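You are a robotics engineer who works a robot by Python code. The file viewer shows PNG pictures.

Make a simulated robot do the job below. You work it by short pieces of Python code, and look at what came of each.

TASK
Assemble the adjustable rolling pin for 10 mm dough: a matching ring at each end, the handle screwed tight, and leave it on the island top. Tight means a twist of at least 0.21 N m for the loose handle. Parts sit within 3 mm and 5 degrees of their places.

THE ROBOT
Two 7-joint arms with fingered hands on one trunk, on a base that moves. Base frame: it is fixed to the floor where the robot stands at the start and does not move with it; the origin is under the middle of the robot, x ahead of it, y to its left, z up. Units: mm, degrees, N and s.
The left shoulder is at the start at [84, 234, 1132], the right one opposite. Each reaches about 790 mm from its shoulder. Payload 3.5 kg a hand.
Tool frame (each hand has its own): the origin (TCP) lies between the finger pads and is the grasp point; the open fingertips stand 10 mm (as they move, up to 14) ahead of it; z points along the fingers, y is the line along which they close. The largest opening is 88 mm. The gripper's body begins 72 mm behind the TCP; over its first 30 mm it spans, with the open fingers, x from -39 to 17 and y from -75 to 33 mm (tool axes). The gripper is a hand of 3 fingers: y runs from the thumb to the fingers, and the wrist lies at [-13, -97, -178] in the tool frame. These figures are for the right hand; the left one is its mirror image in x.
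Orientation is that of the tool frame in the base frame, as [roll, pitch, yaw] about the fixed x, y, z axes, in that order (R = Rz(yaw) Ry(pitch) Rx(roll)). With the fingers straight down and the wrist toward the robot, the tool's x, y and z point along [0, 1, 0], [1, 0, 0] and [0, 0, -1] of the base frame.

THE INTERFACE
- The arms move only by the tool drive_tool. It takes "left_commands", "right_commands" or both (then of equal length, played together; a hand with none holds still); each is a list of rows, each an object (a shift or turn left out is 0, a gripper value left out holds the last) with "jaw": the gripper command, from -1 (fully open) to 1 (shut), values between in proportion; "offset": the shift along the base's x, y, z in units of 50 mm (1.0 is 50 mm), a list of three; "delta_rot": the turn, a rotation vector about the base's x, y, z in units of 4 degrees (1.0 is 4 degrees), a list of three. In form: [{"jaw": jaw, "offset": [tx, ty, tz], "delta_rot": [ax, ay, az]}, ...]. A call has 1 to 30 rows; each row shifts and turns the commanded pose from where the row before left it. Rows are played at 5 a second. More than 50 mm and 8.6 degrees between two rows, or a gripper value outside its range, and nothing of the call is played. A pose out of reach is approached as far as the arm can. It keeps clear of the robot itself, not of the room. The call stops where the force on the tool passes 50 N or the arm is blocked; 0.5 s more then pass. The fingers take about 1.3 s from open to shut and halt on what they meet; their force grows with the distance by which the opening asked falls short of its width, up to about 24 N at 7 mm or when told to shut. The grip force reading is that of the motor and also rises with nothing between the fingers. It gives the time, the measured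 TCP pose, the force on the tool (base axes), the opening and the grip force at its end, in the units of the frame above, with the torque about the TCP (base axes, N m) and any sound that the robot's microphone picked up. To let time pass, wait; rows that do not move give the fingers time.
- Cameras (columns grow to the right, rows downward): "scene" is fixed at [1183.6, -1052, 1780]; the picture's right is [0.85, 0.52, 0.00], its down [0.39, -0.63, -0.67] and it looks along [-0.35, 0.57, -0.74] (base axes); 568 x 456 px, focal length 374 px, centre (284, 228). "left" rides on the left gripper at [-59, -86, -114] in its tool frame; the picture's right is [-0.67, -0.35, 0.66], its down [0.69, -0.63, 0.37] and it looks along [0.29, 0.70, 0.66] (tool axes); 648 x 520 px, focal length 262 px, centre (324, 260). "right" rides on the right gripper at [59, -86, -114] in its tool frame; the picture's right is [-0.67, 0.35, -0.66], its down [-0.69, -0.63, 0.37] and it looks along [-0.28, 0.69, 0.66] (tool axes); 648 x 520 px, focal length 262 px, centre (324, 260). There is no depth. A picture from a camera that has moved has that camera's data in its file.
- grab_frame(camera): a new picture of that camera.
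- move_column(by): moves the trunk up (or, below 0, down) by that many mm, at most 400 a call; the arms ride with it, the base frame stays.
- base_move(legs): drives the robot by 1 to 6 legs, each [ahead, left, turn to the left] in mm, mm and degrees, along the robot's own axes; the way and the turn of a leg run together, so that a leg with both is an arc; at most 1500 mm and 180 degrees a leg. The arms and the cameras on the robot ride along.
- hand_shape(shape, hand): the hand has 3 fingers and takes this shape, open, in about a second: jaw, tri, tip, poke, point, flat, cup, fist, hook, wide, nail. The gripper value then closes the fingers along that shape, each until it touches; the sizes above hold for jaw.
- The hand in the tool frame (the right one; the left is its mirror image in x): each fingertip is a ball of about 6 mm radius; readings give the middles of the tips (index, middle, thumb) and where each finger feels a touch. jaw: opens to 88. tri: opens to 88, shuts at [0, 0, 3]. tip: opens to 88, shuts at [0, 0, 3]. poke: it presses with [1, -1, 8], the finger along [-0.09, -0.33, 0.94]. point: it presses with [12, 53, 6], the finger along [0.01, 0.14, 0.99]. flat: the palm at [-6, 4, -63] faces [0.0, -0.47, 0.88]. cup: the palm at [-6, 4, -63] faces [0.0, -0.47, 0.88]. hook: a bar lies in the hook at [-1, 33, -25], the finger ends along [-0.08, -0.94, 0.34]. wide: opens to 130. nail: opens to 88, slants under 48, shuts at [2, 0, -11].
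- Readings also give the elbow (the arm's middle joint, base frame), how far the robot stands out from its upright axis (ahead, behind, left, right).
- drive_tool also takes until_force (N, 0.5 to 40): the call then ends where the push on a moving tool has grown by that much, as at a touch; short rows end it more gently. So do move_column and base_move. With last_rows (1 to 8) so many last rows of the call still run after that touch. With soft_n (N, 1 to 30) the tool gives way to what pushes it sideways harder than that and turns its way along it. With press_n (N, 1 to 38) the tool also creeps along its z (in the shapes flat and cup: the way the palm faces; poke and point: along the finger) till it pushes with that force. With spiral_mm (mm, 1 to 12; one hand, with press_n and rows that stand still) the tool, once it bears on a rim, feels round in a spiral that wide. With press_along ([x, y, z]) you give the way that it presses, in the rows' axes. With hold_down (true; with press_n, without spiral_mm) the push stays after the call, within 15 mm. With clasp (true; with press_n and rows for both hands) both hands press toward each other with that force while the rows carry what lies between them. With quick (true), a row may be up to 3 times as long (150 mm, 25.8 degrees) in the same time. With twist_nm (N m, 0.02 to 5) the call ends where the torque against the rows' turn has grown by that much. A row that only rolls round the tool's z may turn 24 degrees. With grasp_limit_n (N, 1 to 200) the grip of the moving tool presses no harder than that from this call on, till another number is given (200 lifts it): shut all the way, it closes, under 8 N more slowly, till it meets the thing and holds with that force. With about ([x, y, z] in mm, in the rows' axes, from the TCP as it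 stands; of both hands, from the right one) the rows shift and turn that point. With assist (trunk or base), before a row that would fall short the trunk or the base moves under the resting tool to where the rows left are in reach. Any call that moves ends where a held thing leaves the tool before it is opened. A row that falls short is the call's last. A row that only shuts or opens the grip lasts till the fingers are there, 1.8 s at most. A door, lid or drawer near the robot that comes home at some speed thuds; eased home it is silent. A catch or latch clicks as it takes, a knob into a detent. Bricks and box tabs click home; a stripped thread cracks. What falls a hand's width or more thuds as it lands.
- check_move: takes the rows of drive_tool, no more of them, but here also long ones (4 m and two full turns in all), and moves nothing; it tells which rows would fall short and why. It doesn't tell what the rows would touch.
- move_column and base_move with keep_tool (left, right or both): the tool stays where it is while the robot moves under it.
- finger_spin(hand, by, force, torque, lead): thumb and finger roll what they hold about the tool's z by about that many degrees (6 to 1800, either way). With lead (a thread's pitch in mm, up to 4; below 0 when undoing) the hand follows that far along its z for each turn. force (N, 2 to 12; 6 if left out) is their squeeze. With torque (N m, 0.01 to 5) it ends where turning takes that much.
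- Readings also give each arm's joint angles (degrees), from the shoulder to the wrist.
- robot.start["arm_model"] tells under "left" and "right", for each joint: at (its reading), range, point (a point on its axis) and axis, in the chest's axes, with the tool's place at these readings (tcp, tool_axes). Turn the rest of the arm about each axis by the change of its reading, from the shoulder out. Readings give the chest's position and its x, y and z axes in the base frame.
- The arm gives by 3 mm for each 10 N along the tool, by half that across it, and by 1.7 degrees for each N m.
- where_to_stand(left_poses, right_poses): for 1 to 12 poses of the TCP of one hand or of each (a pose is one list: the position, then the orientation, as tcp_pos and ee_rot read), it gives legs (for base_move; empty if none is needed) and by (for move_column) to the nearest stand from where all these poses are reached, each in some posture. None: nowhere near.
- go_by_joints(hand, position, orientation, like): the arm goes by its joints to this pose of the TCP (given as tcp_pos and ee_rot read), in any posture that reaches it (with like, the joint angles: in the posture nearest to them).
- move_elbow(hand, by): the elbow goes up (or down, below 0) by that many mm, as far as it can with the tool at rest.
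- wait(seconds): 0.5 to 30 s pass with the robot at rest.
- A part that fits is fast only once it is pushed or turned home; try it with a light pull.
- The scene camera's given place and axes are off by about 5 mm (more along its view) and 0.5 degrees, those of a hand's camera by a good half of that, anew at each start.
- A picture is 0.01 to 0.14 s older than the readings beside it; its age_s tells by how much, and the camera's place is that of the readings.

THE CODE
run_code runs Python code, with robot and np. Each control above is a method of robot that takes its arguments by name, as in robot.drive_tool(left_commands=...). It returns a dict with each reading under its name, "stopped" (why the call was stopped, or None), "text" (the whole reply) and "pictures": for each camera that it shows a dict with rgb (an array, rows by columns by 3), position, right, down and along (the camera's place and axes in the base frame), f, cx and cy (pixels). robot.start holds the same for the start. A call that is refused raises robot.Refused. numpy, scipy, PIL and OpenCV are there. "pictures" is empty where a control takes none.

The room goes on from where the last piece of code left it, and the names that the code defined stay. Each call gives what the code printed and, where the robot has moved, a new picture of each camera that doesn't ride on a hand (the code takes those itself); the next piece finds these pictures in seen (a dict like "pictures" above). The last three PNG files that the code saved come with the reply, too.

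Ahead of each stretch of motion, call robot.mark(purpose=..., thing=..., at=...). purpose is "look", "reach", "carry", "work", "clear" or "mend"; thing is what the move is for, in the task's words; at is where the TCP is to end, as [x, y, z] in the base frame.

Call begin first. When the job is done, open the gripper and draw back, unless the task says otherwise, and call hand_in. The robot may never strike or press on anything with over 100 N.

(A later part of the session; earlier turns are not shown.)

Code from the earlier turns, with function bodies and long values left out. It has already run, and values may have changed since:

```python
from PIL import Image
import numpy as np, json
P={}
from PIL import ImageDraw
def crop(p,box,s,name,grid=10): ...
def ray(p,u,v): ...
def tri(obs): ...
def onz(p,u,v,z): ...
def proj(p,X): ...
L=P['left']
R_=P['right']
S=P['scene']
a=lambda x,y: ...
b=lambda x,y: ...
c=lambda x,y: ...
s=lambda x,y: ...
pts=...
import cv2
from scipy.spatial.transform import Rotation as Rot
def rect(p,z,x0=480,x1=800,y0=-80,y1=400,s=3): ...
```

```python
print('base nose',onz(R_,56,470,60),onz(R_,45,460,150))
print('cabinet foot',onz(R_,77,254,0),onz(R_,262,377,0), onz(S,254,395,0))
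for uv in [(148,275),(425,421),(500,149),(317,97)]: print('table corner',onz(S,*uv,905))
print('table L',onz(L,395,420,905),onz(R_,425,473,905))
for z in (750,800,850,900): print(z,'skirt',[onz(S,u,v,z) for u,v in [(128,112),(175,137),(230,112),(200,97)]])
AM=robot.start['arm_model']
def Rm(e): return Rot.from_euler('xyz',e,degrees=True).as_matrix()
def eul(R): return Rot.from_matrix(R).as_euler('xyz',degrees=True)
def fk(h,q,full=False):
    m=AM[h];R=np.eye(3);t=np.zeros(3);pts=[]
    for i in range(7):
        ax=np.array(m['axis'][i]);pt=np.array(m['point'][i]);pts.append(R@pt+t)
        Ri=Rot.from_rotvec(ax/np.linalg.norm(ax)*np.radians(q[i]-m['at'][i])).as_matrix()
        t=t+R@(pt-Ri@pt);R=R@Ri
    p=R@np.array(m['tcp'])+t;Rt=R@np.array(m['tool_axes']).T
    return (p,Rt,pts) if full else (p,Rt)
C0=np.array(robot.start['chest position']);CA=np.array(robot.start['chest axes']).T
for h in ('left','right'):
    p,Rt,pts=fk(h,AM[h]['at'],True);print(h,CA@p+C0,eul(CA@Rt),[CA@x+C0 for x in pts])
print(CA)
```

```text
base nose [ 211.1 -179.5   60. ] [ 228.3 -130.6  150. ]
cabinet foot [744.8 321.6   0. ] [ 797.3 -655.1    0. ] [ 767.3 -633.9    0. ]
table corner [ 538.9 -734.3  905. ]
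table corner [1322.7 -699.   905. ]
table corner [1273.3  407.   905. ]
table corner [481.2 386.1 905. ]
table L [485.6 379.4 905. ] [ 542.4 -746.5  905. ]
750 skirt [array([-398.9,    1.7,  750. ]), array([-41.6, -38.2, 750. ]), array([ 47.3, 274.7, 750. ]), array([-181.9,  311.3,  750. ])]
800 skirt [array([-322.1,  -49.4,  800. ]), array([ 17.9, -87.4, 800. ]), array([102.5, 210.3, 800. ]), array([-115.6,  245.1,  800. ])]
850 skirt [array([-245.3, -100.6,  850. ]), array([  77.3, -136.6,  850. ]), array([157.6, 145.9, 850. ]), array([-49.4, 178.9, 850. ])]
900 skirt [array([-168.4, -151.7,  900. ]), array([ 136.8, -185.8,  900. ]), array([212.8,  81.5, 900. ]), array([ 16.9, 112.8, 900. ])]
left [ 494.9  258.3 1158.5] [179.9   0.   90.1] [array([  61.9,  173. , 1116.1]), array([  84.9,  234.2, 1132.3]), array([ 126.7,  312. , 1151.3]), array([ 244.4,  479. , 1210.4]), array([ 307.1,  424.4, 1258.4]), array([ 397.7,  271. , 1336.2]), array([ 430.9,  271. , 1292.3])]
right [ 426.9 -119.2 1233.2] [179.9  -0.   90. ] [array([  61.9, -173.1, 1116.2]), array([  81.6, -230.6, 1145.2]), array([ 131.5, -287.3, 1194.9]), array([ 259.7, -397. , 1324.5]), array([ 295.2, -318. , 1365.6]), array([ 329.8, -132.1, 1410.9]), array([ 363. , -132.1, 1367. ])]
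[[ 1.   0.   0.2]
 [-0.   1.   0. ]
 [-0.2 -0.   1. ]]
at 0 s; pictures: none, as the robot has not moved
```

```python
def Rz(a): return Rot.from_euler('z',a,degrees=True).as_matrix()
def Rx(a): return Rot.from_euler('x',a,degrees=True).as_matrix()
def Ry(a): return Rot.from_euler('y',a,degrees=True).as_matrix()
DOWN=Rm([180,0,90])
def _rod(ax,a):
    K=np.array([[0,-ax[2],ax[1]],[ax[2],0,-ax[0]],[-ax[1],ax[0],0]]);return np.eye(3)+np.sin(a)*K+(1-np.cos(a))*K@K
AX={h:[np.array(x)/np.linalg.norm(x) for x in AM[h]['axis']] for h in AM}
PT={h:np.array(AM[h]['point']) for h in AM}
def fkj(h,q):
    m=AM[h];R=np.eye(3);t=np.zeros(3);pts=[];axs=[]
    for i in range(7):
        pt=PT[h][i];pts.append(R@pt+t);axs.append(R@AX[h][i])
        Ri=_rod(AX[h][i],np.radians(q[i]-m['at'][i]));t=t+R@(pt-Ri@pt);R=R@Ri
    p=R@np.array(m['tcp'])+t;Rt=R@np.array(m['tool_axes']).T
    J=np.array([np.r_[np.cross(a_,p-x),a_*200] for a_,x in zip(axs,pts)]).T
    return p,Rt,J,pts
def ik(h,p,R,q0,base=(0,0,0,0),it=60,null=0.05):
    B=Rz(base[2]);c=B@C0+np.array([base[0],base[1],base[3]]);A=B@CA
    pc=A.T@(np.array(p)-c);Rc=A.T@R;q=np.array(q0,float);rg=np.array(AM[h]['range']);mid=rg.mean(1);hw=(rg[:,1]-rg[:,0])/2
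    for k in range(it):
        pp,Rt,J,pts=fkj(h,q)
        e=np.r_[pc-pp,200*Rot.from_matrix(Rc@Rt.T).as_rotvec()]
        if np.linalg.norm(e)>80:e*=80/np.linalg.norm(e)
        Ji=J.T@np.linalg.inv(J@J.T+25*np.eye(6))
        dq=np.degrees(Ji@e)
        if k<it-5: dq+=(np.eye(7)-Ji@J)@(-null*hw*((q-mid)/hw)**5)
        q=np.clip(q+dq,rg[:,0]+1,rg[:,1]-1)
    pp,Rt,J,pts=fkj(h,q)
    err=np.linalg.norm(np.r_[pc-pp,200*Rot.from_matrix(Rc@Rt.T).as_rotvec()])
    return q,err,np.min(np.minimum(q-rg[:,0],rg[:,1]-q)),np.linalg.svd(J)[1][-1],A@pts[3]+c
def slerp(R0,R1,t): return Rot.from_rotvec(Rot.from_matrix(R1@R0.T).as_rotvec()*t).as_matrix()@R0
def track(h,poses,base,q0=None,verbose=True,n=5):
    q=np.array(AM[h]['at'] if q0 is None else q0,float);out=[];prev=None
    for nm,p,R in poses:
        we=0;ws=1e9
        for t in (np.linspace(0,1,n+1)[1:] if prev else [1]):
            pp,RR=(np.array(prev[0])*(1-t)+np.array(p)*t,slerp(prev[1],R,t)) if prev else (p,R)
            q,e,m,sv,el=ik(h,pp,RR,q,base,it=15 if prev else 50);we=max(we,e);ws=min(ws,sv)
        prev=(p,R);out.append((we,m,ws))
        if verbose: print(f'{nm:12s} err{we:6.1f} marg{m:5.0f} sv{ws:5.0f}',q.round(),el.round())
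    return out
W=(610,320)
LP=[('pick',(717,247,950),Rx(0)@Ry(10)@DOWN),('lift',(660,330,1020),Rx(-15)@Ry(10)@DOWN),('up',(600,400,1040),Rz(40)@Rx(-90)@DOWN),('stand',(*W,985),Rz(40)@Rx(-90)@DOWN)]
RP=[('ringY1',(573,4,937),Rz(20)@DOWN),('thread',(660,80,1090),Rx(75)@DOWN),('barrel',(655,222,945),DOWN),('bar up',(600,200,1200),Rz(-20)@Rx(70)@DOWN),('bar top',(*W,1360),Rz(-20)@Rx(90)@DOWN),('bar seat',(*W,1115),Rz(-20)@Rx(90)@DOWN),('ringY2',(562,196,937),Rz(40)@DOWN),('ring top',(*W,1250),Rz(50)@DOWN),('handle',(670,15,937),Rx(65)@DOWN),('h top',(*W,1310),Rz(110)@Rx(-25)@DOWN),('h turn',(*W,1310),Rz(0)@Rx(-25)@DOWN),('spin',(*W,1310),Rz(40)@DOWN),('lay',(650,-280,940),DOWN)]
for base in [(180,150,0,0),(180,150,0,100),(200,200,0,50)]:
    print(base);track('left',LP,base);track('right',RP,base)
```

```text
(180, 150, 0, 0)
pick         err   0.0 marg   40 sv   99 [ 91.  52. -71. 104.  96. -97. 103.] [ 534.  522. 1144.]
lift         err   0.0 marg   23 sv   85 [ 87.  81. -62. 121. 107. -80.  91.] [ 434.  629. 1184.]
up           err 262.5 marg    1 sv   31 [  90.  117. -116.  143.  -34.  -55.  171.] [ 252.  676. 1212.]
stand        err 263.6 marg    1 sv   60 [ -4.  32. -14. 143.  -3. -43. 139.] [204. 544. 859.]
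ringY1       err  25.9 marg    1 sv   70 [ 100.   78.  -92.  143. -151.   74. -117.] [ 450. -312. 1204.]
thread       err   0.0 marg   15 sv   34 [  59.   75.  -43.  129. -136.   26.  -67.] [ 420. -343. 1096.]
barrel       err   0.0 marg   33 sv   54 [ 124.   25. -103.  102. -131.   80.  -92.] [ 541.  -44. 1257.]
bar up       err   0.0 marg    4 sv   71 [ 129.   59.  -83.  138. -160.   79.  -24.] [ 480. -207. 1312.]
bar top      err   0.0 marg    7 sv   74 [ 147.   41.  -85.  109. -157.   71.   -8.] [ 455. -100. 1378.]
bar seat     err 111.8 marg    1 sv   76 [ 169.   -8. -135.  123. -163.   80.   77.] [ 355.  138. 1337.]
ringY2       err 240.9 marg   17 sv   52 [ 143.   29. -123.  127. -144.   37.  -72.] [ 488.  -49. 1344.]
ring top     err  11.5 marg    1 sv   38 [ 143.   27.  -81.   69.  -87.   81. -171.] [ 474.  -27. 1354.]
handle       err   0.0 marg   24 sv   29 [  47.   77.  -54.  120. -132.    9.  -84.] [ 386. -358. 1071.]
h top        err   0.0 marg    4 sv   17 [ 166.   22. -127.   57. -145.  -73.  -56.] [ 390.    6. 1408.]
h turn       err 144.2 marg    1 sv   19 [ 169.   -5. -146.   50. -158.  -98.   65.] [ 363.  120. 1351.]
spin         err 287.7 marg    1 sv    5 [ 152.  -21. -110.    3. -113. -163.  117.] [ 389.  175. 1247.]
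lay          err 416.5 marg    1 sv   59 [ 160.  111. -144.  100. -163.  -89.   53.] [ 289. -370. 1226.]
(180, 150, 0, 100)
pick         err   0.0 marg   43 sv   93 [ 75.  46. -67. 101.  80. -95. 101.] [ 527.  518. 1159.]
lift         err   0.0 marg   22 sv   79 [ 67.  74. -56. 122.  88. -76.  92.] [ 438.  632. 1210.]
up           err   0.0 marg    8 sv   55 [-17.  32.   1. 136.  15. -18. 115.] [138. 550. 980.]
stand        err   0.0 marg   15 sv   78 [-14.  13. -10. 129.  16. -15.  91.] [142. 450. 937.]
ringY1       err  49.2 marg    1 sv   69 [  85.   69.  -99.  141. -163.   74. -109.] [ 476. -302. 1236.]
thread       err   0.0 marg   19 sv   44 [  37.   59.  -33.  125. -137.   27.  -91.] [ 392. -322. 1082.]
barrel       err   9.7 marg   21 sv   60 [ 113.   18. -108.   98. -143.   78.  -84.] [ 558.  -27. 1287.]
bar up       err 103.8 marg    1 sv   69 [ 147.   43. -120.  143. -163.   80.   15.] [ 464. -115. 1468.]
bar top      err  90.4 marg    1 sv   69 [ 162.   32. -112.  119. -163.   69.   29.] [ 405.  -44. 1512.]
bar seat     err 111.5 marg    1 sv   76 [ 169.  -22. -140.  116. -163.   88.   87.] [ 340.  180. 1383.]
ringY2       err 350.5 marg    1 sv   64 [ 169.  -22. -146.  141. -163.   75.   35.] [ 342.  178. 1384.]
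ring top     err  50.7 marg    1 sv   35 [ 169.   11. -141.   85. -149.  -38.   -9.] [ 374.   57. 1494.]
handle       err   0.0 marg   33 sv   31 [  39.   67.  -58.  108. -131.    0.  -93.] [ 384. -340. 1108.]
h top        err   0.0 marg    3 sv   20 [ 167.   22. -132.   78. -141.  -51.  -76.] [ 385.    3. 1512.]
h turn       err 177.7 marg    1 sv   30 [ 169.  -14. -146.   36. -163. -108.   76.] [ 353.  154. 1418.]
spin         err  99.6 marg    1 sv   46 [ 169.   13. -138.   77. -163.  -49.   18.] [ 374.   45. 1500.]
lay          err 110.9 marg   25 sv   34 [  92.  100. -116.  113. -139.   27. -123.] [ 342. -370. 1297.]
(200, 200, 0, 50)
pick         err   0.0 marg   41 sv   96 [ 88.  43. -74. 103.  89. -98. 112.] [ 570.  534. 1162.]
lift         err   0.0 marg   17 sv   81 [ 84.  72. -65. 127.  95. -81. 105.] [ 487.  658. 1206.]
up           err  66.4 marg    1 sv   60 [-15.  30.  -4. 143.   8. -35. 126.] [167. 588. 919.]
stand        err  46.8 marg    5 sv   70 [-16.   5. -18. 139.   6. -28.  96.] [155. 455. 883.]
ringY1       err  52.0 marg    1 sv   66 [  73.   87.  -80.  143. -161.   70. -123.] [ 415. -307. 1205.]
thread       err  18.9 marg   13 sv   23 [  39.   80.  -34.  131. -125.   15.  -81.] [ 383. -319. 1129.]
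barrel       err   0.0 marg   18 sv   50 [ 114.   31. -103.  113. -146.   85.  -87.] [ 577.  -39. 1266.]
bar up       err  70.3 marg    1 sv   68 [ 123.   68.  -87.  143. -163.   81.  -20.] [ 488. -203. 1334.]
bar top      err  40.9 marg    1 sv   68 [ 148.   49.  -91.  126. -163.   76.    2.] [ 465.  -89. 1430.]
bar seat     err 147.8 marg    1 sv   74 [ 169.  -22. -137.  132. -163.   93.   88.] [ 358.  231. 1332.]
ringY2       err 507.9 marg    1 sv   77 [ 152.  -22. -146.  143. -163.  124.   94.] [ 420.  220. 1295.]
ring top     err 495.8 marg    1 sv   73 [ 169.   24. -137.   93. -162.  -41.   -0.] [ 398.   42. 1469.]
handle       err  36.2 marg   28 sv   27 [  43.   83.  -63.  116. -129.   -8.  -83.] [ 382. -320. 1134.]
h top        err   9.1 marg    1 sv   23 [ 169.   34. -128.   83. -150.  -57.  -67.] [ 395.   -5. 1478.]
h turn       err 232.3 marg    1 sv   51 [ 169.   -3. -144.   56. -163. -101.   71.] [ 385.  164. 1407.]
spin         err 154.5 marg    1 sv   60 [ 169.   24. -138.   84. -163.  -54.   20.] [ 398.   44. 1468.]
lay          err 398.9 marg    1 sv   51 [ 117.  111. -114.   90. -163.  -84.   31.] [ 310. -323. 1269.]
at 0 s; pictures: none, as the robot has not moved
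```

```python
import time, os
print(os.cpu_count())
t0=time.time()
W=(610,320)
LP=[('start',(600,400,1300),DOWN),('pick',(717,247,950),Ry(10)@DOWN),('lift',(690,330,1020),Rx(-15)@Ry(10)@DOWN),('up',(620,380,1040),Rz(20)@Rx(-90)@DOWN),('stand',(*W,985),Rz(20)@Rx(-90)@DOWN)]
RP=[('start',(530,0,1380),DOWN),('ringY1',(573,4,937),Rz(20)@DOWN),('thread',(690,80,1090),Rx(75)@DOWN),('barrel',(655,222,945),DOWN),('bar up',(600,200,1200),Rz(-10)@Rx(70)@DOWN),('bar top',(*W,1360),Rz(-10)@Rx(90)@DOWN),('bar seat',(*W,1115),Rz(-10)@Rx(90)@DOWN),('back',(600,220,1115),Rz(-10)@Rx(90)@DOWN),('ringY2',(562,196,937),Rz(40)@DOWN),('ring top',(*W,1250),Rz(50)@DOWN),('handle',(670,15,937),Rx(65)@DOWN),('h top',(*W,1310),Rz(110)@Rx(25)@DOWN),('h turn',(*W,1310),Rz(20)@Rx(25)@DOWN),('spin',(*W,1310),Rz(40)@DOWN),('bar seat',(*W,1115),Rz(-10)@Rx(90)@DOWN),('lay',(650,-280,940),DOWN)]
for base in [(120,150,0,150),(120,200,10,200),(140,150,20,200)]:
    print(base);track('left',LP,base);track('right',RP,base)
print(time.time()-t0)
```

```text
2
(120, 150, 0, 150)
start        err   0.0 marg   27 sv   79 [ 104.   87.  -59.  117.  120. -103.   88.] [ 342.  633. 1388.]
pick         err   0.0 marg   62 sv   80 [ 78.  39. -75.  80.  75. -78.  88.] [ 481.  482. 1204.]
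lift         err   0.0 marg   46 sv   74 [ 70.  62. -62.  98.  86. -68.  76.] [ 420.  591. 1229.]
up           err   0.0 marg   35 sv   24 [ 13.  64. -31. 109.  58.  18.  77.] [ 233.  651. 1120.]
stand        err   0.0 marg   40 sv   37 [ 12.  50. -34. 104.  57.  16.  67.] [ 230.  606. 1058.]
start        err   0.0 marg   26 sv  103 [ 144.   77.  -84.  117. -111.  107. -143.] [ 335. -273. 1487.]
ringY1       err  34.9 marg    1 sv   69 [  82.   63. -100.  124. -163.   61. -108.] [ 432. -283. 1260.]
thread       err   0.0 marg   44 sv   12 [  59.   60.  -63.  100. -106.    1. -101.] [ 400. -298. 1186.]
barrel       err   0.0 marg   20 sv   50 [ 104.   14. -109.   80. -144.   70.  -91.] [ 502.  -24. 1281.]
bar up       err  90.5 marg    1 sv   68 [  84.   54.  -71.  131. -163.   64.  -39.] [ 464. -240. 1266.]
bar top      err 118.2 marg    1 sv   69 [ 131.   39.  -98.  116. -163.   63.   15.] [ 457. -105. 1456.]
bar seat     err 178.6 marg    1 sv   77 [ 153.  -22. -146.  104. -163.   91.  100.] [ 340.  170. 1396.]
back         err 210.1 marg    1 sv  102 [ 152.  -22. -146.  120. -163.  107.  111.] [ 342.  169. 1394.]
ringY2       err 330.2 marg    1 sv   61 [ 131.    3. -145.  107. -163.   36.  -22.] [ 453.   57. 1392.]
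ring top     err   0.0 marg    9 sv   25 [ 134.   24.  -96.   77.  -84.   55. -163.] [ 451.  -28. 1458.]
handle       err   0.0 marg   49 sv   28 [  60.   59.  -86.   87. -115.  -19.  -90.] [ 397. -296. 1176.]
h top        err 219.2 marg   14 sv    5 [ 109.   -5. -116.   16. -117. -128.   17.] [ 464.   72. 1275.]
h turn       err 379.3 marg    1 sv    5 [ 140.  -22. -100.    3. -107. -163.  160.] [ 356.  171. 1363.]
spin         err 350.8 marg    1 sv    5 [ 130.  -22. -116.    3. -118. -163.  109.] [ 385.  158. 1324.]
bar seat     err 663.0 marg    1 sv    5 [ 119.   -9.  -43.    3.  -88. -163.  171.] [ 435.  106. 1346.]
lay          err 606.9 marg   30 sv    5 [  76.   86. -100.   96. -134.   25. -127.] [ 338. -356. 1298.]
(120, 200, 10, 200)
start        err   0.0 marg   30 sv   95 [106.  65. -66. 114. 108. -98.  95.] [ 359.  656. 1427.]
pick         err   0.0 marg   32 sv   54 [ 81.   9. -76.  50.  71. -69.  75.] [ 444.  442. 1220.]
lift         err   0.0 marg   59 sv   64 [ 72.  36. -63.  81.  78. -69.  73.] [ 412.  583. 1226.]
up           err   0.0 marg   48 sv   22 [ 34.  50. -56.  96.  65.  22.  65.] [ 249.  667. 1133.]
stand        err   0.0 marg   56 sv   36 [ 32.  37. -57.  88.  60.  24.  59.] [ 250.  616. 1087.]
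start        err   0.0 marg   11 sv   86 [ 128.  102.  -72.  133. -118.  115. -148.] [ 347. -270. 1463.]
ringY1       err  66.6 marg    1 sv   66 [  41.   78.  -69.  126. -163.   57. -118.] [ 392. -274. 1256.]
thread       err   0.0 marg   41 sv   18 [  55.   79.  -77.  103. -102.  -24.  -89.] [ 420. -260. 1283.]
barrel       err 163.2 marg    1 sv   26 [ 129.   -4. -146.   98.   48.  -25. -171.] [ 452.  192. 1414.]
bar up       err  26.6 marg    4 sv   65 [ 113.   70. -125.  140.   -3.  -65. -138.] [ 483. -173. 1433.]
bar top      err   0.0 marg   13 sv   65 [ 122.   57. -104.  131.   17.  -72. -128.] [ 502.  -96. 1474.]
bar seat     err   0.0 marg   32 sv   71 [  85.   39. -111.  112.  -15.  -85. -118.] [ 538.  -61. 1276.]
back         err   0.0 marg   21 sv   80 [  76.   59. -108.  123.  -32.  -77. -121.] [ 501. -167. 1274.]
ringY2       err 102.8 marg    1 sv   66 [ 121.   13. -146.  116.    5.  -51. -171.] [ 508.  113. 1411.]
ring top     err  91.8 marg   27 sv   36 [ 143.   41. -119.  102.  -83.   34. -144.] [ 463.   -4. 1550.]
handle       err   0.0 marg   47 sv   28 [  44.   69.  -81.   82. -117.  -34.  -82.] [ 412. -247. 1218.]
h top        err   0.0 marg   25 sv   36 [ 128.   23. -122.   43. -137. -111.  -25.] [ 502.   78. 1469.]
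h turn       err  52.1 marg    1 sv   56 [ 168.   28. -146.  106. -139.  -14.   -8.] [ 353.   58. 1620.]
spin         err  57.4 marg    1 sv   63 [ 169.   20. -146.   98. -161.  -25.   -5.] [ 340.   98. 1612.]
bar seat     err 103.1 marg    1 sv   46 [  11.   -5.  -19.  110. -163.   30. -125.] [ 249.   20. 1018.]
lay          err   0.0 marg   25 sv   21 [  21.   91.  -51.   87. -119.   17. -147.] [ 334. -308. 1302.]
(140, 150, 20, 200)
start        err   0.0 marg   36 sv   99 [102.  58. -61. 108. 107. -97.  84.] [ 324.  627. 1409.]
pick         err   0.0 marg   26 sv   48 [ 81.   3. -74.  45.  70. -66.  65.] [ 419.  410. 1217.]
lift         err   0.0 marg   51 sv   58 [ 74.  28. -62.  74.  81. -69.  61.] [ 382.  543. 1219.]
up           err   0.0 marg   44 sv   36 [ 22.  21. -19.  87. 119. -35.  13.] [ 181.  516. 1043.]
stand        err   0.0 marg   25 sv   51 [ 16.   2.  -9.  81. 110. -46.   6.] [ 177.  421. 1019.]
start        err   0.0 marg    4 sv   74 [ 131.  105.  -66.  140. -120.  130. -144.] [ 430. -283. 1462.]
ringY1       err 139.9 marg    1 sv   67 [  45.   83.  -81.  139. -163.   72. -103.] [ 487. -278. 1283.]
thread       err  62.1 marg   30 sv   20 [   6.   66.  -18.  114. -112.    4. -111.] [ 399. -299. 1182.]
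barrel       err  71.5 marg    6 sv   54 [  98.   34. -119.  101. -158.   77.  -69.] [ 598.   12. 1328.]
bar up       err 176.3 marg    1 sv   70 [ 161.  -22. -146.  143. -163.   99.  119.] [ 312.  239. 1467.]
bar top      err 176.4 marg    1 sv   68 [ 169.   -1. -146.  140. -163.   82.   90.] [ 331.  172. 1563.]
bar seat     err 139.8 marg    1 sv   72 [ 139.  -22. -146.  117. -163.  104.   94.] [ 379.  246. 1404.]
back         err 165.9 marg    1 sv  102 [ 134.  -22. -146.  131. -163.  118.  106.] [ 391.  245. 1385.]
ringY2       err 237.1 marg    1 sv   67 [ 125.   -0. -146.  124. -163.   59.   -7.] [ 491.  185. 1404.]
ring top     err  56.8 marg   35 sv   57 [ 133.   50. -105.  109. -106.   53. -132.] [ 545.  -35. 1517.]
handle       err   0.0 marg   42 sv   40 [  11.   69.  -45.   95. -122.  -21.  -96.] [ 412. -296. 1189.]
h top        err   0.0 marg   20 sv   40 [ 134.   34. -127.   61. -143.  -94.  -30.] [ 539.   43. 1505.]
h turn       err  87.1 marg    1 sv   56 [ 169.   28. -146.  113. -140.   -9.   -1.] [ 390.   49. 1622.]
spin         err  99.5 marg    1 sv   63 [ 169.   20. -146.  104. -163.  -23.    5.] [ 375.   87. 1612.]
bar seat     err 280.8 marg    1 sv   44 [ 138.  -22. -146.  118. -163.  105.   92.] [ 380.  246. 1401.]
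lay          err 547.0 marg    1 sv   64 [ 106.  -22. -146.  143. -163.   76.  106.] [ 430.  226. 1277.]
3.68183970451355
at 0 s; pictures: none, as the robot has not moved
```

```python
def brod(ax,a):
    K=np.array([[0,-ax[2],ax[1]],[ax[2],0,-ax[0]],[-ax[1],ax[0],0]])
    return np.eye(3)+np.sin(a)[:,None,None]*K+(1-np.cos(a))[:,None,None]*(K@K)
def bfk(h,Q):
    m=AM[h];N=len(Q);R=np.tile(np.eye(3),(N,1,1));t=np.zeros((N,3));pts=[];axs=[]
    for i in range(7):
        pt=PT[h][i];pts.append(R@pt+t);axs.append(R@AX[h][i])
        Ri=brod(AX[h][i],np.radians(Q[:,i]-m['at'][i]));t=t+np.einsum('nij,nj->ni',R,pt-Ri@pt);R=R@Ri
    p=R@np.array(m['tcp'])+t;Rt=R@np.array(m['tool_axes']).T
    J=np.stack([np.concatenate([np.cross(a_,p-x),a_*200],1) for a_,x in zip(axs,pts)],2)
    return p,Rt,J,pts
rng=np.random.default_rng(0)
def allik(h,p,R,base,N=200,marg=6):
    B=Rz(base[2]);c=B@C0+np.array([base[0],base[1],base[3]]);A=B@CA
    pc=A.T@(np.array(p)-c);Rc=A.T@R;rg=np.array(AM[h]['range'])
    Q=rng.uniform(rg[:,0],rg[:,1],(N,7))
    for k in range(30):
        pp,Rt,J,pts=bfk(h,Q)
        e=np.concatenate([pc-pp,200*Rot.from_matrix(Rc@Rt.transpose(0,2,1)).as_rotvec()],1)
        n=np.linalg.norm(e,axis=1,keepdims=True);e=e*np.minimum(1,150/np.maximum(n,1e-9))
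        dq=np.einsum('nji,nj->ni',J,np.linalg.solve(J@J.transpose(0,2,1)+25*np.eye(6),e[...,None])[...,0])
        Q=Q+np.degrees(dq);Q[:,:4]=np.clip(Q[:,:4],rg[:4,0]+marg,rg[:4,1]-marg);Q[:,4:]=(Q[:,4:]+180)%360-180
    ok=(n[:,0]<1)&np.all((Q>=rg[:,0]+marg-.1)&(Q<=rg[:,1]-marg+.1),1)
    sh,el,wr=[pts[i]@A.T for i in (1,3,5)]
    u=wr-sh;u/=np.linalg.norm(u,axis=1,keepdims=True);dn=np.array([0,0,-1.])-u*(-u[:,2:3]);dn/=np.linalg.norm(dn,axis=1,keepdims=True)
    sd=np.cross(dn,u)*(1 if h=='right' else -1)
    v=el-sh;sw=np.degrees(np.arctan2((v*sd).sum(1),(v*dn).sum(1)))
    return Q[ok],sw[ok]
def showmap(h,poses,base):
    for nm,p,R in poses:
        Q,sw=allik(h,p,R,base,300)
        o=f'{nm:12s}'
        for sg in (1,-1):
            m=np.sign(Q[:,5])==sg
            hh=np.histogram(sw[m],np.arange(-20,171,10))[0]
            o+=' |'+''.join('#' if x else '.' for x in hh)
        if len(Q):
            i=np.argmin(np.abs(sw-65)+1000*(np.sign(Q[:,5])!=(1 if h=='right' else -1)));o+=' '+str(Q[i].round())+f' sw{sw[i]:.0f}'
        print(o)
RP=[('start',(530,0,1330),DOWN)]+[(f'Y1 yaw{y}',(573,4,937),Rz(y)@DOWN) for y in (-20,0,20,45)]+[('thread',(690,80,1090),Rx(75)@DOWN)]+[(f'barrel t{t}',(655,222,945),Ry(t)@DOWN) for t in (0,-20)]+[(f'btop {y}',(*W,1360),Rz(y)@Rx(90)@DOWN) for y in (-30,0,30)]+[(f'bseat {y}',(*W,1115),Rz(y)@Rx(90)@DOWN) for y in (-30,0,30)]+[(f'Y2 {y}',(562,196,937),Rz(y)@DOWN) for y in (0,45)]+[('handle',(670,15,937),Rx(65)@DOWN)]+[(f'spin {y}',(*W,1300),Rz(y)@DOWN) for y in (-30,0,30,60,90,120,150)]+[('lay',(650,-280,940),DOWN)]
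print(' '*12,' |-2 0  3  6  9  12 15')
for base in [(100,150,0,150),(100,250,0,150),(120,200,-15,150)]:
    print(base);showmap('right',RP,base)
```

```text
|-2 0  3  6  9  12 15
(100, 150, 0, 150)
start        |.........######.... |.........######.... [ 100.   63.  -37.  121. -155.  146. -165.] sw77
Y1 yaw-20    |#....####......###. |#################.. [  47.   42.  -55.  117.  156.  121. -134.] sw64
Y1 yaw0      |####............... |#################.. [ 20.   8. -15. 118. 141. 110. 166.] sw11
Y1 yaw20     |###................ |#################.. [ 20.   7.  -8. 117. 157. 106. 145.] sw9
Y1 yaw45     |#.....##...####.... |######.##########.. [  34.   47.  -34.  113. -152.   75.  165.] sw59
thread       |..###############.. |########.########.. [  47.   47.  -39.   95.  -96.   22. -136.] sw65
barrel t0    |...####....######## |..############.#### [  61.    4.  -48.   74.  157.  101. -150.] sw42
barrel t-20  |.#########.......## |.####.############# [  66.   12.  -71.   83.  150.   97. -123.] sw65
btop -30     |...########........ |...####..########## [ 89.  14. -51. 107. 147. 100. -56.] sw67
btop 0       |...............#### |..########.######## [ 136.   38. -111.  105.  155.   42.   45.] sw135
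btop 30      |################### |##.########.####### [  87.   28.  -46.   82.  -74.   32. -132.] sw65
bseat -30    |.################.. |.####..############ [ 67.  13. -75.  97. 123.  84. -27.] sw66
bseat 0      |####...############ |########.########## [ 64.  24. -67.  95. 142.  30. -10.] sw67
bseat 30     |........##########. |#########.########. [ 68.  22. -61.  72. -30.  28. 165.] sw67
Y2 0         |....####.....#####. |.#################. [  60.   16.  -65.  100.  157.  116. -138.] sw57
Y2 45        |###.......######... |##################. [  77.   33.  -83.  103. -157.   62. -141.] sw88
handle       |###......#########. |####.#####.#######. [ 41.  50. -51.  81. -46.  18. 165.] sw78
spin -30     |........##..####### |.......#.#########. [ 125.  -13.  -32.   29.  146.  150. -162.] sw63
spin 0       |....#......######## |....##########.#### [ 123.    7.  -60.   57. -157.  121. -149.] sw91
spin 30      |...###....######### |...#####.#########. [ 117.   14.  -56.   66. -142.  103. -165.] sw85
spin 60      |..##...####....#### |..#.############... [ 110.   12.  -42.   62. -137.  100.  160.] sw67
spin 90      |.#...############## |.############....## [ 114.    9.  -42.   44. -117.  102.  120.] sw66
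spin 120     |................... |...................
spin 150     |................... |...................
lay          |#......#...######.. |#################.. [  24.   48.   -0.   89. -158.   77.  165.] sw50
(100, 250, 0, 150)
start        |.........#######... |........########... [  91.   85.  -32.  122. -133.  125. -165.] sw77
Y1 yaw-20    |###..###........... |#################.. [  27.   44.  -29.  120.  158.  111. -151.] sw54
Y1 yaw0      |#####.............. |######.##########.. [ 16.  18.  -3. 120. 158. 105. 162.] sw20
Y1 yaw20     |##.......####...... |#################.. [  28.   62.  -34.  118. -158.   68. -165.] sw74
Y1 yaw45     |#.....#####...###.. |###.###.#########.. [  24.   55.  -22.  110. -136.   71.  150.] sw65
thread       |.....####..######.. |#.##.#.####.###.#.. [  37.   51.  -24.   90.  -77.   37. -165.] sw62
barrel t0    |.....#.......##.##. |##############.###. [  49.   14.  -38.   91.  155.  104. -162.] sw37
barrel t-20  |..#######.#........ |#################.. [  57.   28.  -65.   99.  149.   94. -127.] sw64
btop -30     |..########......... |..#####...######### [ 81.  31. -46. 123. 154. 100. -57.] sw66
btop 0       |......####...#####. |##################. [  75.   42.  -39.  116. -156.   47.  -59.] sw64
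btop 30      |#####.#####.######. |#####.#.##.#######. [  79.   41.  -39.   92.  -68.   39. -139.] sw63
bseat -30    |##################. |######..########### [ 56.  30. -69. 114. 124.  78. -28.] sw63
bseat 0      |#.####..##########. |###.####.#########. [ 52.  38. -58. 107. 153.  20. -18.] sw66
bseat 30     |........##########. |#########..#######. [ 61.  36. -57.  83. -33.  35. 166.] sw70
Y2 0         |##...###.........#. |##################. [  45.   28.  -52.  114.  153.  115. -150.] sw50
Y2 45        |##.......#####..... |#################.. [  56.   46.  -62.  112. -157.   68. -165.] sw74
handle       |##################. |###########.######. [ 30.  46. -24.  72. -69.  45. 160.] sw64
spin -30     |............####### |...........######## [ 126.   20.  -72.   71. -158.  141. -133.] sw104
spin 0       |...........######.# |........########### [ 117.   27.  -61.   83. -153.  124. -146.] sw92
spin 30      |.....#....######### |.....############.# [ 110.   32.  -54.   87. -140.  107. -165.] sw83
spin 60      |......####....##### |...#############... [ 101.   27.  -40.   81. -135.  107.  159.] sw65
spin 90      |.....############## |...##########....## [ 104.   26.  -42.   67. -115.  107.  123.] sw65
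spin 120     |.....############.# |....#####......#### [ 111.   18.  -44.   43. -114.  127.   75.] sw66
spin 150     |................... |...................
lay          |.....######....###. |################... [  26.   61.   -7.   72. -132.   62.  157.] sw66
(120, 200, -15, 150)
start        |.........#####.#... |........########... [ 102.   55.  -40.  114. -146.  131. -165.] sw78
Y1 yaw-20    |#....###......####. |##################. [  48.   30.  -52.  110.  157.  113. -146.] sw54
Y1 yaw0      |####............... |##################. [ 28.   8. -23. 110. 151. 105. 166.] sw16
Y1 yaw20     |##........####..... |##################. [  67.   50.  -75.  110. -158.   62. -144.] sw87
Y1 yaw45     |#....#####...#####. |#####.############. [  49.   42.  -48.  103. -140.   69.  159.] sw64
thread       |....#.###.########. |##################. [  59.   37.  -49.   81.  -73.   29. -163.] sw65
barrel t0    |....##.....######## |...################ [  92.    5.  -90.   69. -156.   75. -116.] sw96
barrel t-20  |..########.......## |..###############.# [  68.    4.  -74.   79.  154.   87. -124.] sw64
btop -30     |....#.####......... |....###...######### [ 90.   7. -52. 106. 154.  90. -53.] sw65
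btop 0       |......###....###### |..#########.####.## [  88.   18.  -49.   99. -158.   41.  -58.] sw65
btop 30      |..#########.####### |..##.#####..####### [  93.   16.  -50.   73.  -58.   38. -152.] sw67
bseat -30    |.#################. |.#####..########### [ 69.   7. -79.  96. 127.  74. -22.] sw66
bseat 0      |.######.########### |.#######.########## [ 66.  15. -69.  90. 148.  18. -10.] sw65
bseat 30     |........########### |.#######...######## [ 72.   9. -62.  62. -38.  41. 164.] sw64
Y2 0         |.....##......#####. |.##############.### [  52.    5.  -59.   97.  151.  111. -154.] sw41
Y2 45        |.#.......#######... |.################## [  69.   22.  -73.   97. -155.   66. -166.] sw72
handle       |######.###########. |##########..######. [ 50.  34. -49.  65. -62.  36. 162.] sw66
spin -30     |............####### |...........#####.#. [ 139.  -13.  -66.   30. -151.  126. -142.] sw107
spin 0       |..........########. |......############# [ 125.   -2.  -53.   56. -157.  117. -153.] sw88
spin 30      |...........#######. |.....#############. [ 125.    8.  -63.   63. -124.   90. -165.] sw96
spin 60      |......############# |....############..# [ 114.    1.  -39.   56. -133.   99.  152.] sw66
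spin 90      |.....############## |...#########....### [ 121.   -5.  -37.   30. -118.  106.  106.] sw64
spin 120     |................... |...................
spin 150     |................... |...................
lay          |#.....###.....####. |####.############.. [  47.   48.  -27.   72. -143.   65.  165.] sw61
at 0 s; pictures: none, as the robot has not moved
```

```python
def showmap(h,poses,base,sg0=-1,sw0=60):
    for nm,p,R in poses:
        Q,sw=allik(h,p,R,base,400)
        o=f'{nm:12s}'
        for sg in (1,-1):
            m=np.sign(Q[:,5])==sg
            hh=np.histogram(sw[m],np.arange(-20,171,10))[0]
            o+=' |'+''.join('#' if x else '.' for x in hh)
        if len(Q):
            i=np.argmin(np.abs(sw-sw0)+1000*(np.sign(Q[:,5])!=sg0));o+=' '+str(Q[i].round())+f' sw{sw[i]:.0f}'
        print(o)
base=(100,200,0,150)
showmap('right',RP,base)
LP=[('start',(597,460,1305),DOWN)]+[(f'pick {t}',(717,247,950),Ry(t)@DOWN) for t in (-20,0,15)]+[('lift',(690,330,1020),Rx(-15)@DOWN),('mid',(660,360,1030),Rx(-50)@DOWN)]+[(f'stand {y}',(*W,985),Rz(y)@Rx(-90)@DOWN) for y in (0,20,45,70,90)]
showmap('left',LP,base)
```

```text
start        |.........######.... |........#######.... [  89.   66.  -23.  122.  151. -158.  135.] sw66
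Y1 yaw-20    |#....####.......... |#################.. [  39.   46.  -45.  120.   55. -115.  118.] sw62
Y1 yaw0      |####............... |#################.. [ 32.  47. -37. 121.  50. -97.  86.] sw59
Y1 yaw20     |##................. |###.####.########.. [ 27.  48. -29. 119.  57. -83.  54.] sw58
Y1 yaw45     |#.....####..###.#.. |#################.. [ 28.  49. -26. 112.  76. -75.  18.] sw59
thread       |...#######.######.. |#################.. [ 41.  48. -29.  93. 109. -31.  43.] sw61
barrel t0    |....###.....####### |.##############.### [ 65.  18. -59.  84.  51. -99. 101.] sw60
barrel t-20  |.#########........# |.################.. [ 59.  19. -65.  92.  25. -96. 110.] sw60
btop -30     |..#########........ |..#####..########## [ 74.   9. -37. 115.  23. -99. 166.] sw45
btop 0       |..............##### |.###.#####..####### [ 77.  30. -38. 111.  45. -52. 145.] sw58
btop 30      |###########.######. |###########.######. [ 81.  33. -40.  88. 123. -38.  66.] sw61
bseat -30    |##################. |#####..############ [  58.   20.  -69.  106.  -13.  -79. -166.] sw59
bseat 0      |#####..###########. |########.#########. [ 54.  29. -57. 102. -12. -23. 165.] sw59
bseat 30     |........##########. |#########.########. [ 59.  25. -50.  78. 146. -35.  16.] sw58
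Y2 0         |....####......####. |################### [  57.   25.  -63.  108.   54. -115.  117.] sw59
Y2 45        |##........#####.... |##################. [ 52.  34. -56. 108.  58. -78.  52.] sw61
handle       |#####...##########. |.##########.######. [ 30.  43. -26.  77. 123. -38.  10.] sw60
spin -30     |............####### |..........########. [ 122.    6.  -57.   55.  126. -157.  161.] sw88
spin 0       |...........######## |.......############ [ 107.    6.  -36.   72.  103. -153.  129.] sw61
spin 30      |..####....######### |..################. [ 104.   14.  -37.   78.   98. -124.   86.] sw62
spin 60      |.###..####.....#### |.###############... [ 103.   17.  -36.   73.  106. -109.   47.] sw60
spin 90      |.#...############## |.#####.######....## [ 107.   16.  -39.   58.  127. -107.   10.] sw62
spin 120     |##...############## |.#.#######....##### [ 119.    5.  -37.   20.  148. -130.  -22.] sw60
spin 150     |................... |...................
lay          |#.....###...#####.. |#################.. [ 24.  56.  -4.  82.  73. -68.  21.] sw60
start        |..........#####.... |.......########.... [  77.   66.  -17.  111.  127. -143.  104.] sw59
pick -20     |...######.......... |###############.##. [ 57.  26. -57.  87.  23. -81.  96.] sw60
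pick 0       |#..........#######. |##################. [ 65.  24. -52.  77.  51. -88.  85.] sw61
pick 15      |##......##########. |#############.####. [ 71.  20. -49.  62.  68. -93.  76.] sw59
lift         |###......########.. |#################.. [ 55.  43. -38.  99.  65. -84.  82.] sw61
mid          |.....############.. |#################.. [ 34.  49. -23. 101.  83. -51.  60.] sw58
stand 0      |##....############. |########.#########. [ 21.  40. -29.  90. 156. -30. -12.] sw57
stand 20     |......############. |##################. [  18.   43.  -38.  102.  -93.  -14. -131.] sw60
stand 45     |##############.##.. |####..###########.. [  25.   42.  -56.  109.  -45.  -63. -152.] sw60
stand 70     |#############..#... |...##########...#.. [  39.   33.  -72.  104.  -14. -116. -132.] sw60
stand 90     |########........... |########........#.. [  46.   22.  -75.   93.   22. -157. -102.] sw58
at 0 s; pictures: none, as the robot has not moved
```

```python
print('blue table legs',onz(S,228,85,0),onz(S,311,105,0))
VIEWS=[]  # (camera, picture, tcp pos, tcp R)
def snap(r,cams=('left','right')):
    out=[]
    for c in cams:
        g=robot.grab_frame(camera=c);p=g['pictures'][c];p['cam']=c
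        src=g if c+'_tcp_pos' in g else r
        if c!='scene': p['tcp']=np.array(src[c+'_tcp_pos']);p['R']=Rm(src[c+'_ee_rot'])
        p['id']=len(VIEWS);VIEWS.append(p);out.append(p)
    return out
for c in ('left','right'):
    p=P[c];p['cam']=c;p['tcp']=np.array(robot.start[c+'_tcp_pos']);p['R']=Rm(robot.start[c+'_ee_rot']);p['id']=len(VIEWS);VIEWS.append(p)
robot.mark(purpose='reach',thing='rolling pin parts',at=[597,460,1305])
r=robot.move_column(by=150);print(r['text'])
v=snap(r)
r=robot.base_move(legs=[[100,200,0]]);print(r['text'])
v=snap(r)
for p,n in zip(v,'ab'): Image.fromarray(p['rgb']).resize((1296,1040),Image.BICUBIC).save(n+'.png')
```

```text
blue table legs [-1092.6  1623.7     0. ] [-224.6 1719.3    0. ]
t: 2.4
left_tcp_pos: [498.5, 258.9, 1304.0]
left_ee_rot: [-179.7, 0.2, 90.1]
left_wrist_force: [0.3, -0.1, 0.5]
left_wrist_torque: [0.03, 0.01, 0.02]
left_gripper_width: 87.6
left_gripper_force: 0.0
left_shape: jaw
left_fingertips: [[-5.1, 49.2, 2.5], [9.0, 50.3, 3.1], [0.1, -50.6, 0.4]]
left_joint angles: [92.5, 77.4, -57.7, 103.6, 114.9, -102.0, 80.3]
left_elbow: [212.3, 467.6, 1384.9]
right_tcp_pos: [432.2, -118.5, 1379.3]
right_ee_rot: [-179.9, -0.1, 90.1]
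right_wrist_force: [0.3, 0.0, -0.5]
right_wrist_torque: [0.02, 0.0, -0.02]
right_gripper_width: 87.6
right_gripper_force: 0.1
right_shape: jaw
right_fingertips: [[5.3, 48.9, 1.6], [-9.0, 50.5, 2.5], [0.0, -50.1, 1.1]]
right_joint angles: [127.4, 65.5, -80.9, 105.5, -115.2, 103.9, -144.3]
right_elbow: [213.6, -389.0, 1491.9]
trunk travel left (down, up): [-350.0, 105.0]
robot x, y, heading: [-0.4, 1.1, 0.0]
stands out: [563.0, 230.0, 532.0, 450.0]
chest position: [-17.0, 0.4, 1273.7]
chest axes: [[0.9994, 0.0, -0.0338], [0.0, 1.0, -0.0005], [0.0338, 0.0005, 0.9994]]
t: 4.7
left_tcp_pos: [599.7, 459.0, 1304.7]
left_ee_rot: [-179.9, 0.2, 89.7]
left_wrist_force: [-0.1, 0.3, 0.4]
left_wrist_torque: [-0.01, 0.0, 0.05]
left_gripper_width: 87.6
left_gripper_force: 0.0
left_shape: jaw
left_fingertips: [[-5.1, 49.2, 2.5], [9.0, 50.3, 3.1], [0.1, -50.6, 0.4]]
left_joint angles: [92.5, 77.5, -57.6, 103.8, 114.8, -102.0, 80.5]
left_elbow: [316.2, 667.8, 1383.5]
right_tcp_pos: [529.6, 82.3, 1380.0]
right_ee_rot: [-179.9, 0.0, 89.6]
right_wrist_force: [-0.9, -0.2, 0.6]
right_wrist_torque: [-0.01, -0.03, 0.0]
right_gripper_width: 87.6
right_gripper_force: 0.1
right_shape: jaw
right_fingertips: [[5.3, 48.9, 1.6], [-9.0, 50.5, 2.5], [0.0, -50.1, 1.1]]
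right_joint angles: [127.6, 65.5, -80.9, 105.4, -115.2, 104.1, -144.4]
right_elbow: [311.7, -185.4, 1490.6]
trunk travel left (down, up): [-349.0, 106.0]
robot x, y, heading: [96.5, 198.5, -0.0]
stands out: [563.0, 258.0, 535.0, 447.0]
chest position: [82.4, 204.3, 1273.7]
chest axes: [[0.9994, -0.0059, -0.0347], [0.0058, 1.0, -0.0024], [0.0347, 0.0022, 0.9994]]
at 5 s; pictures: scene, a.png, b.png
```

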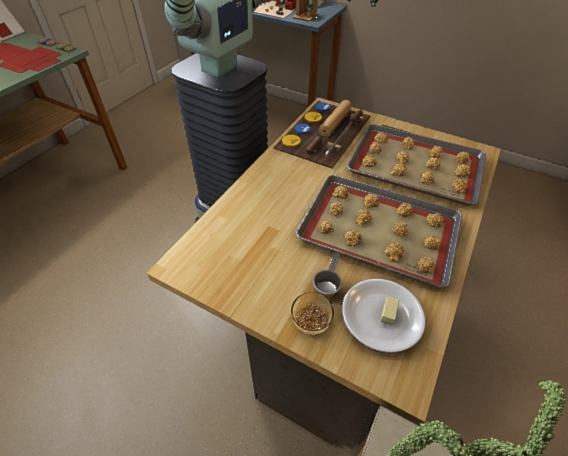

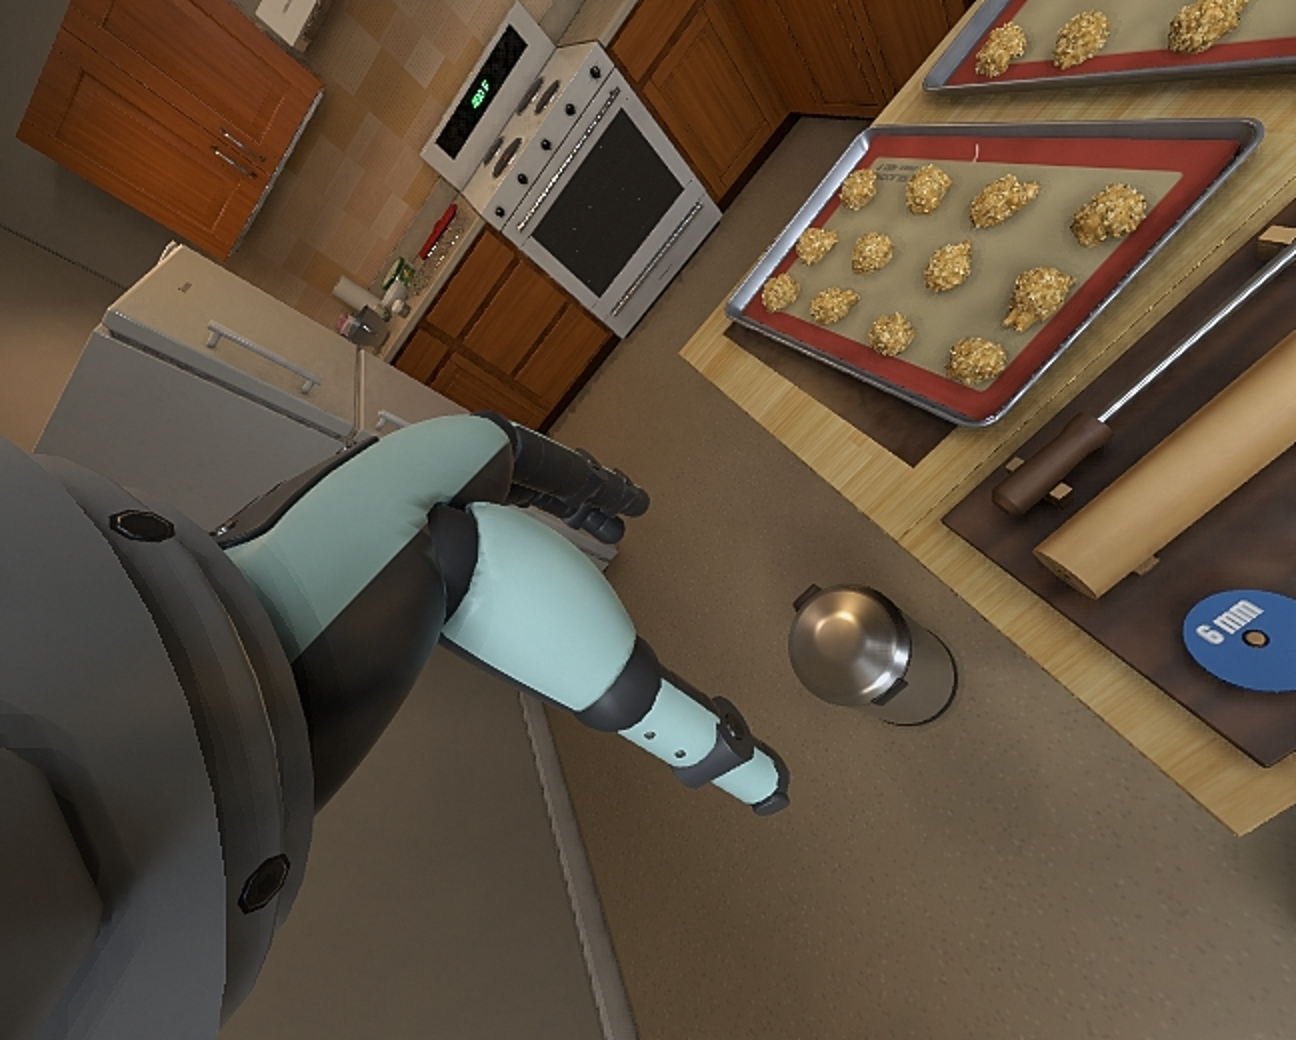

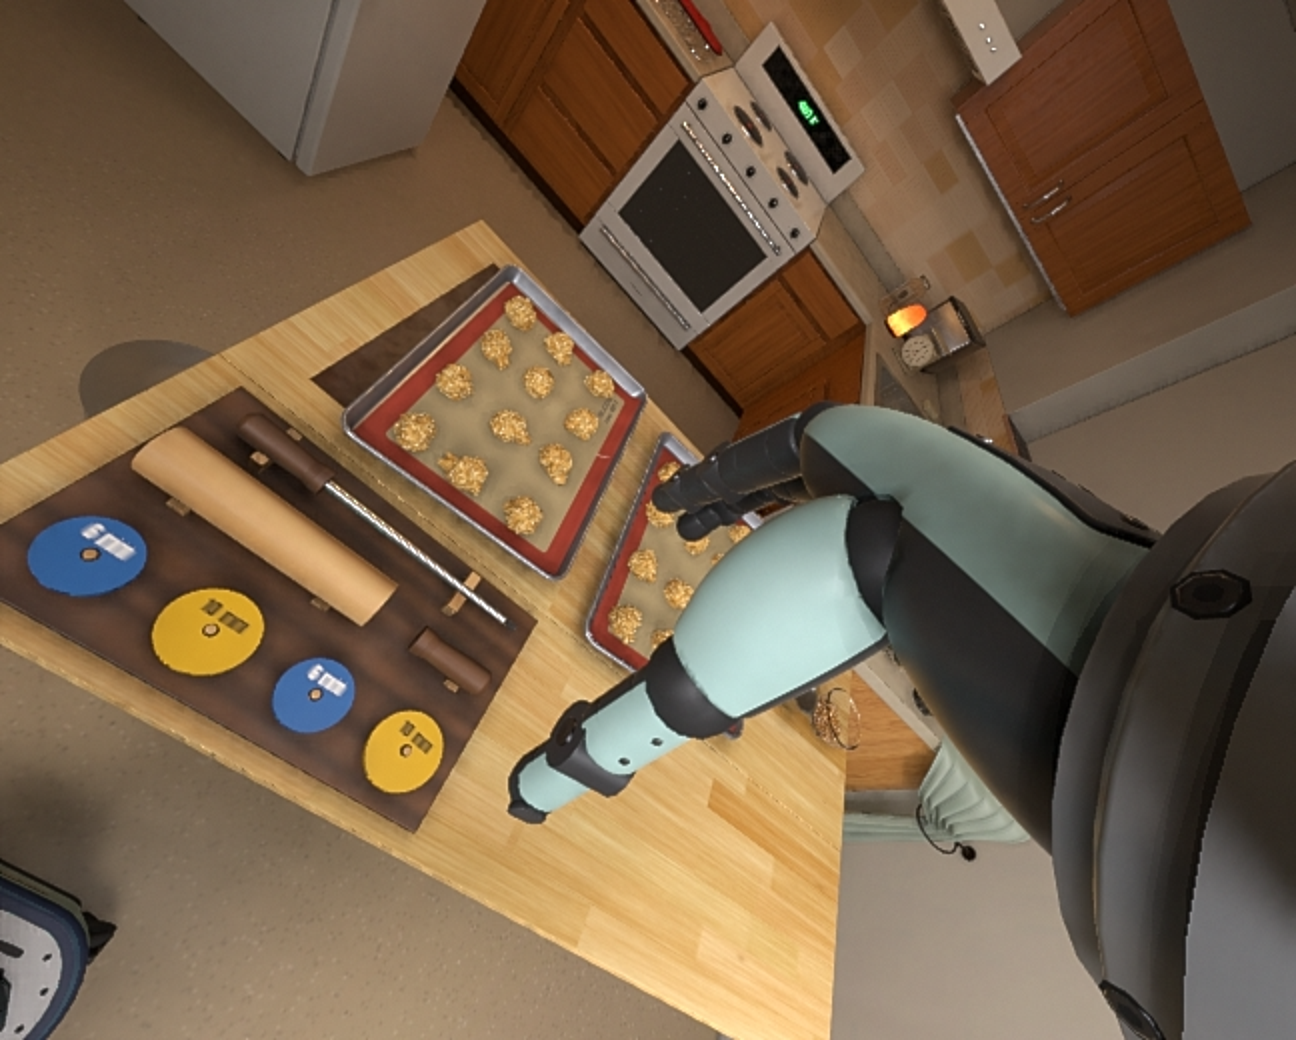

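```python
C0=np.array(r['chest position']);CA=np.array(r['chest axes']).T
state=r
for p in VIEWS:
    Rc=np.array([p['right'],p['down'],p['along']]).T
    print(p['id'],p['cam'],p['R'].T@(p['position']-p['tcp']),np.round(eul(p['R'].T@Rc),2).tolist())
def overlay(p,box,s,name,curves=(),pts=()):
    im=crop(p,box,s,name);d=ImageDraw.Draw(im)
    for cv in curves:
        uv=(proj(p,cv)-box[:2])*s
        for x,y in uv: d.point((x,y),fill=(255,0,0));d.point((x+1,y),fill=(255,0,0))
    for X in pts:
        x,y=(proj(p,X)[0]-box[:2])*s;d.line([(x-6,y),(x+6,y)],fill=(0,255,0));d.line([(x,y-6),(x,y+6)],fill=(0,255,0))
    im.save(name);return im
def basis(a):
    a=np.array(a,float);a/=np.linalg.norm(a);u=np.cross(a,[0,0,1.] if abs(a[2])<.9 else [1.,0,0]);u/=np.linalg.norm(u);return a,u,np.cross(a,u)
def circle(c,a,r,n=60):
    a,u,v=basis(a);t=np.linspace(0,2*np.pi,n,endpoint=False)[:,None];return np.array(c)+r*(np.cos(t)*u+np.sin(t)*v)
ims=[]
for p,boxes in ((VIEWS[4],[(280,225,340,285),(350,360,410,420)]),(VIEWS[5],[(308,225,368,285),(238,360,298,420)])):
    T=[p['tcp']+p['R']@np.array(t) for t in r[p['cam']+'_fingertips']]
    for bx in boxes: ims.append(overlay(p,bx,10,'t.png',[circle(t,t-p['position'],6) for t in T],T))
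M=Image.new('RGB',(1200,1200))
for i,im in enumerate(ims): M.paste(im,((i//2)*600,(i%2)*600))
M.save('a.png')
```

```text
0 left [ -58.7  -85.4 -113. ] [28.83, -41.0, -152.3]
1 right [  57.8  -85.1 -114.3] [28.92, 40.98, 152.45]
2 left [ -57.9  -84.7 -114.2] [28.97, -41.0, -152.52]
3 right [  58.2  -86.1 -113.5] [29.06, 41.03, 152.68]
4 left [ -56.1  -85.7 -113.9] [29.01, -40.95, -152.62]
5 right [  58.8  -86.  -114. ] [29.14, 41.02, 152.54]
at 5 s; pictures: t.png, a.png
```

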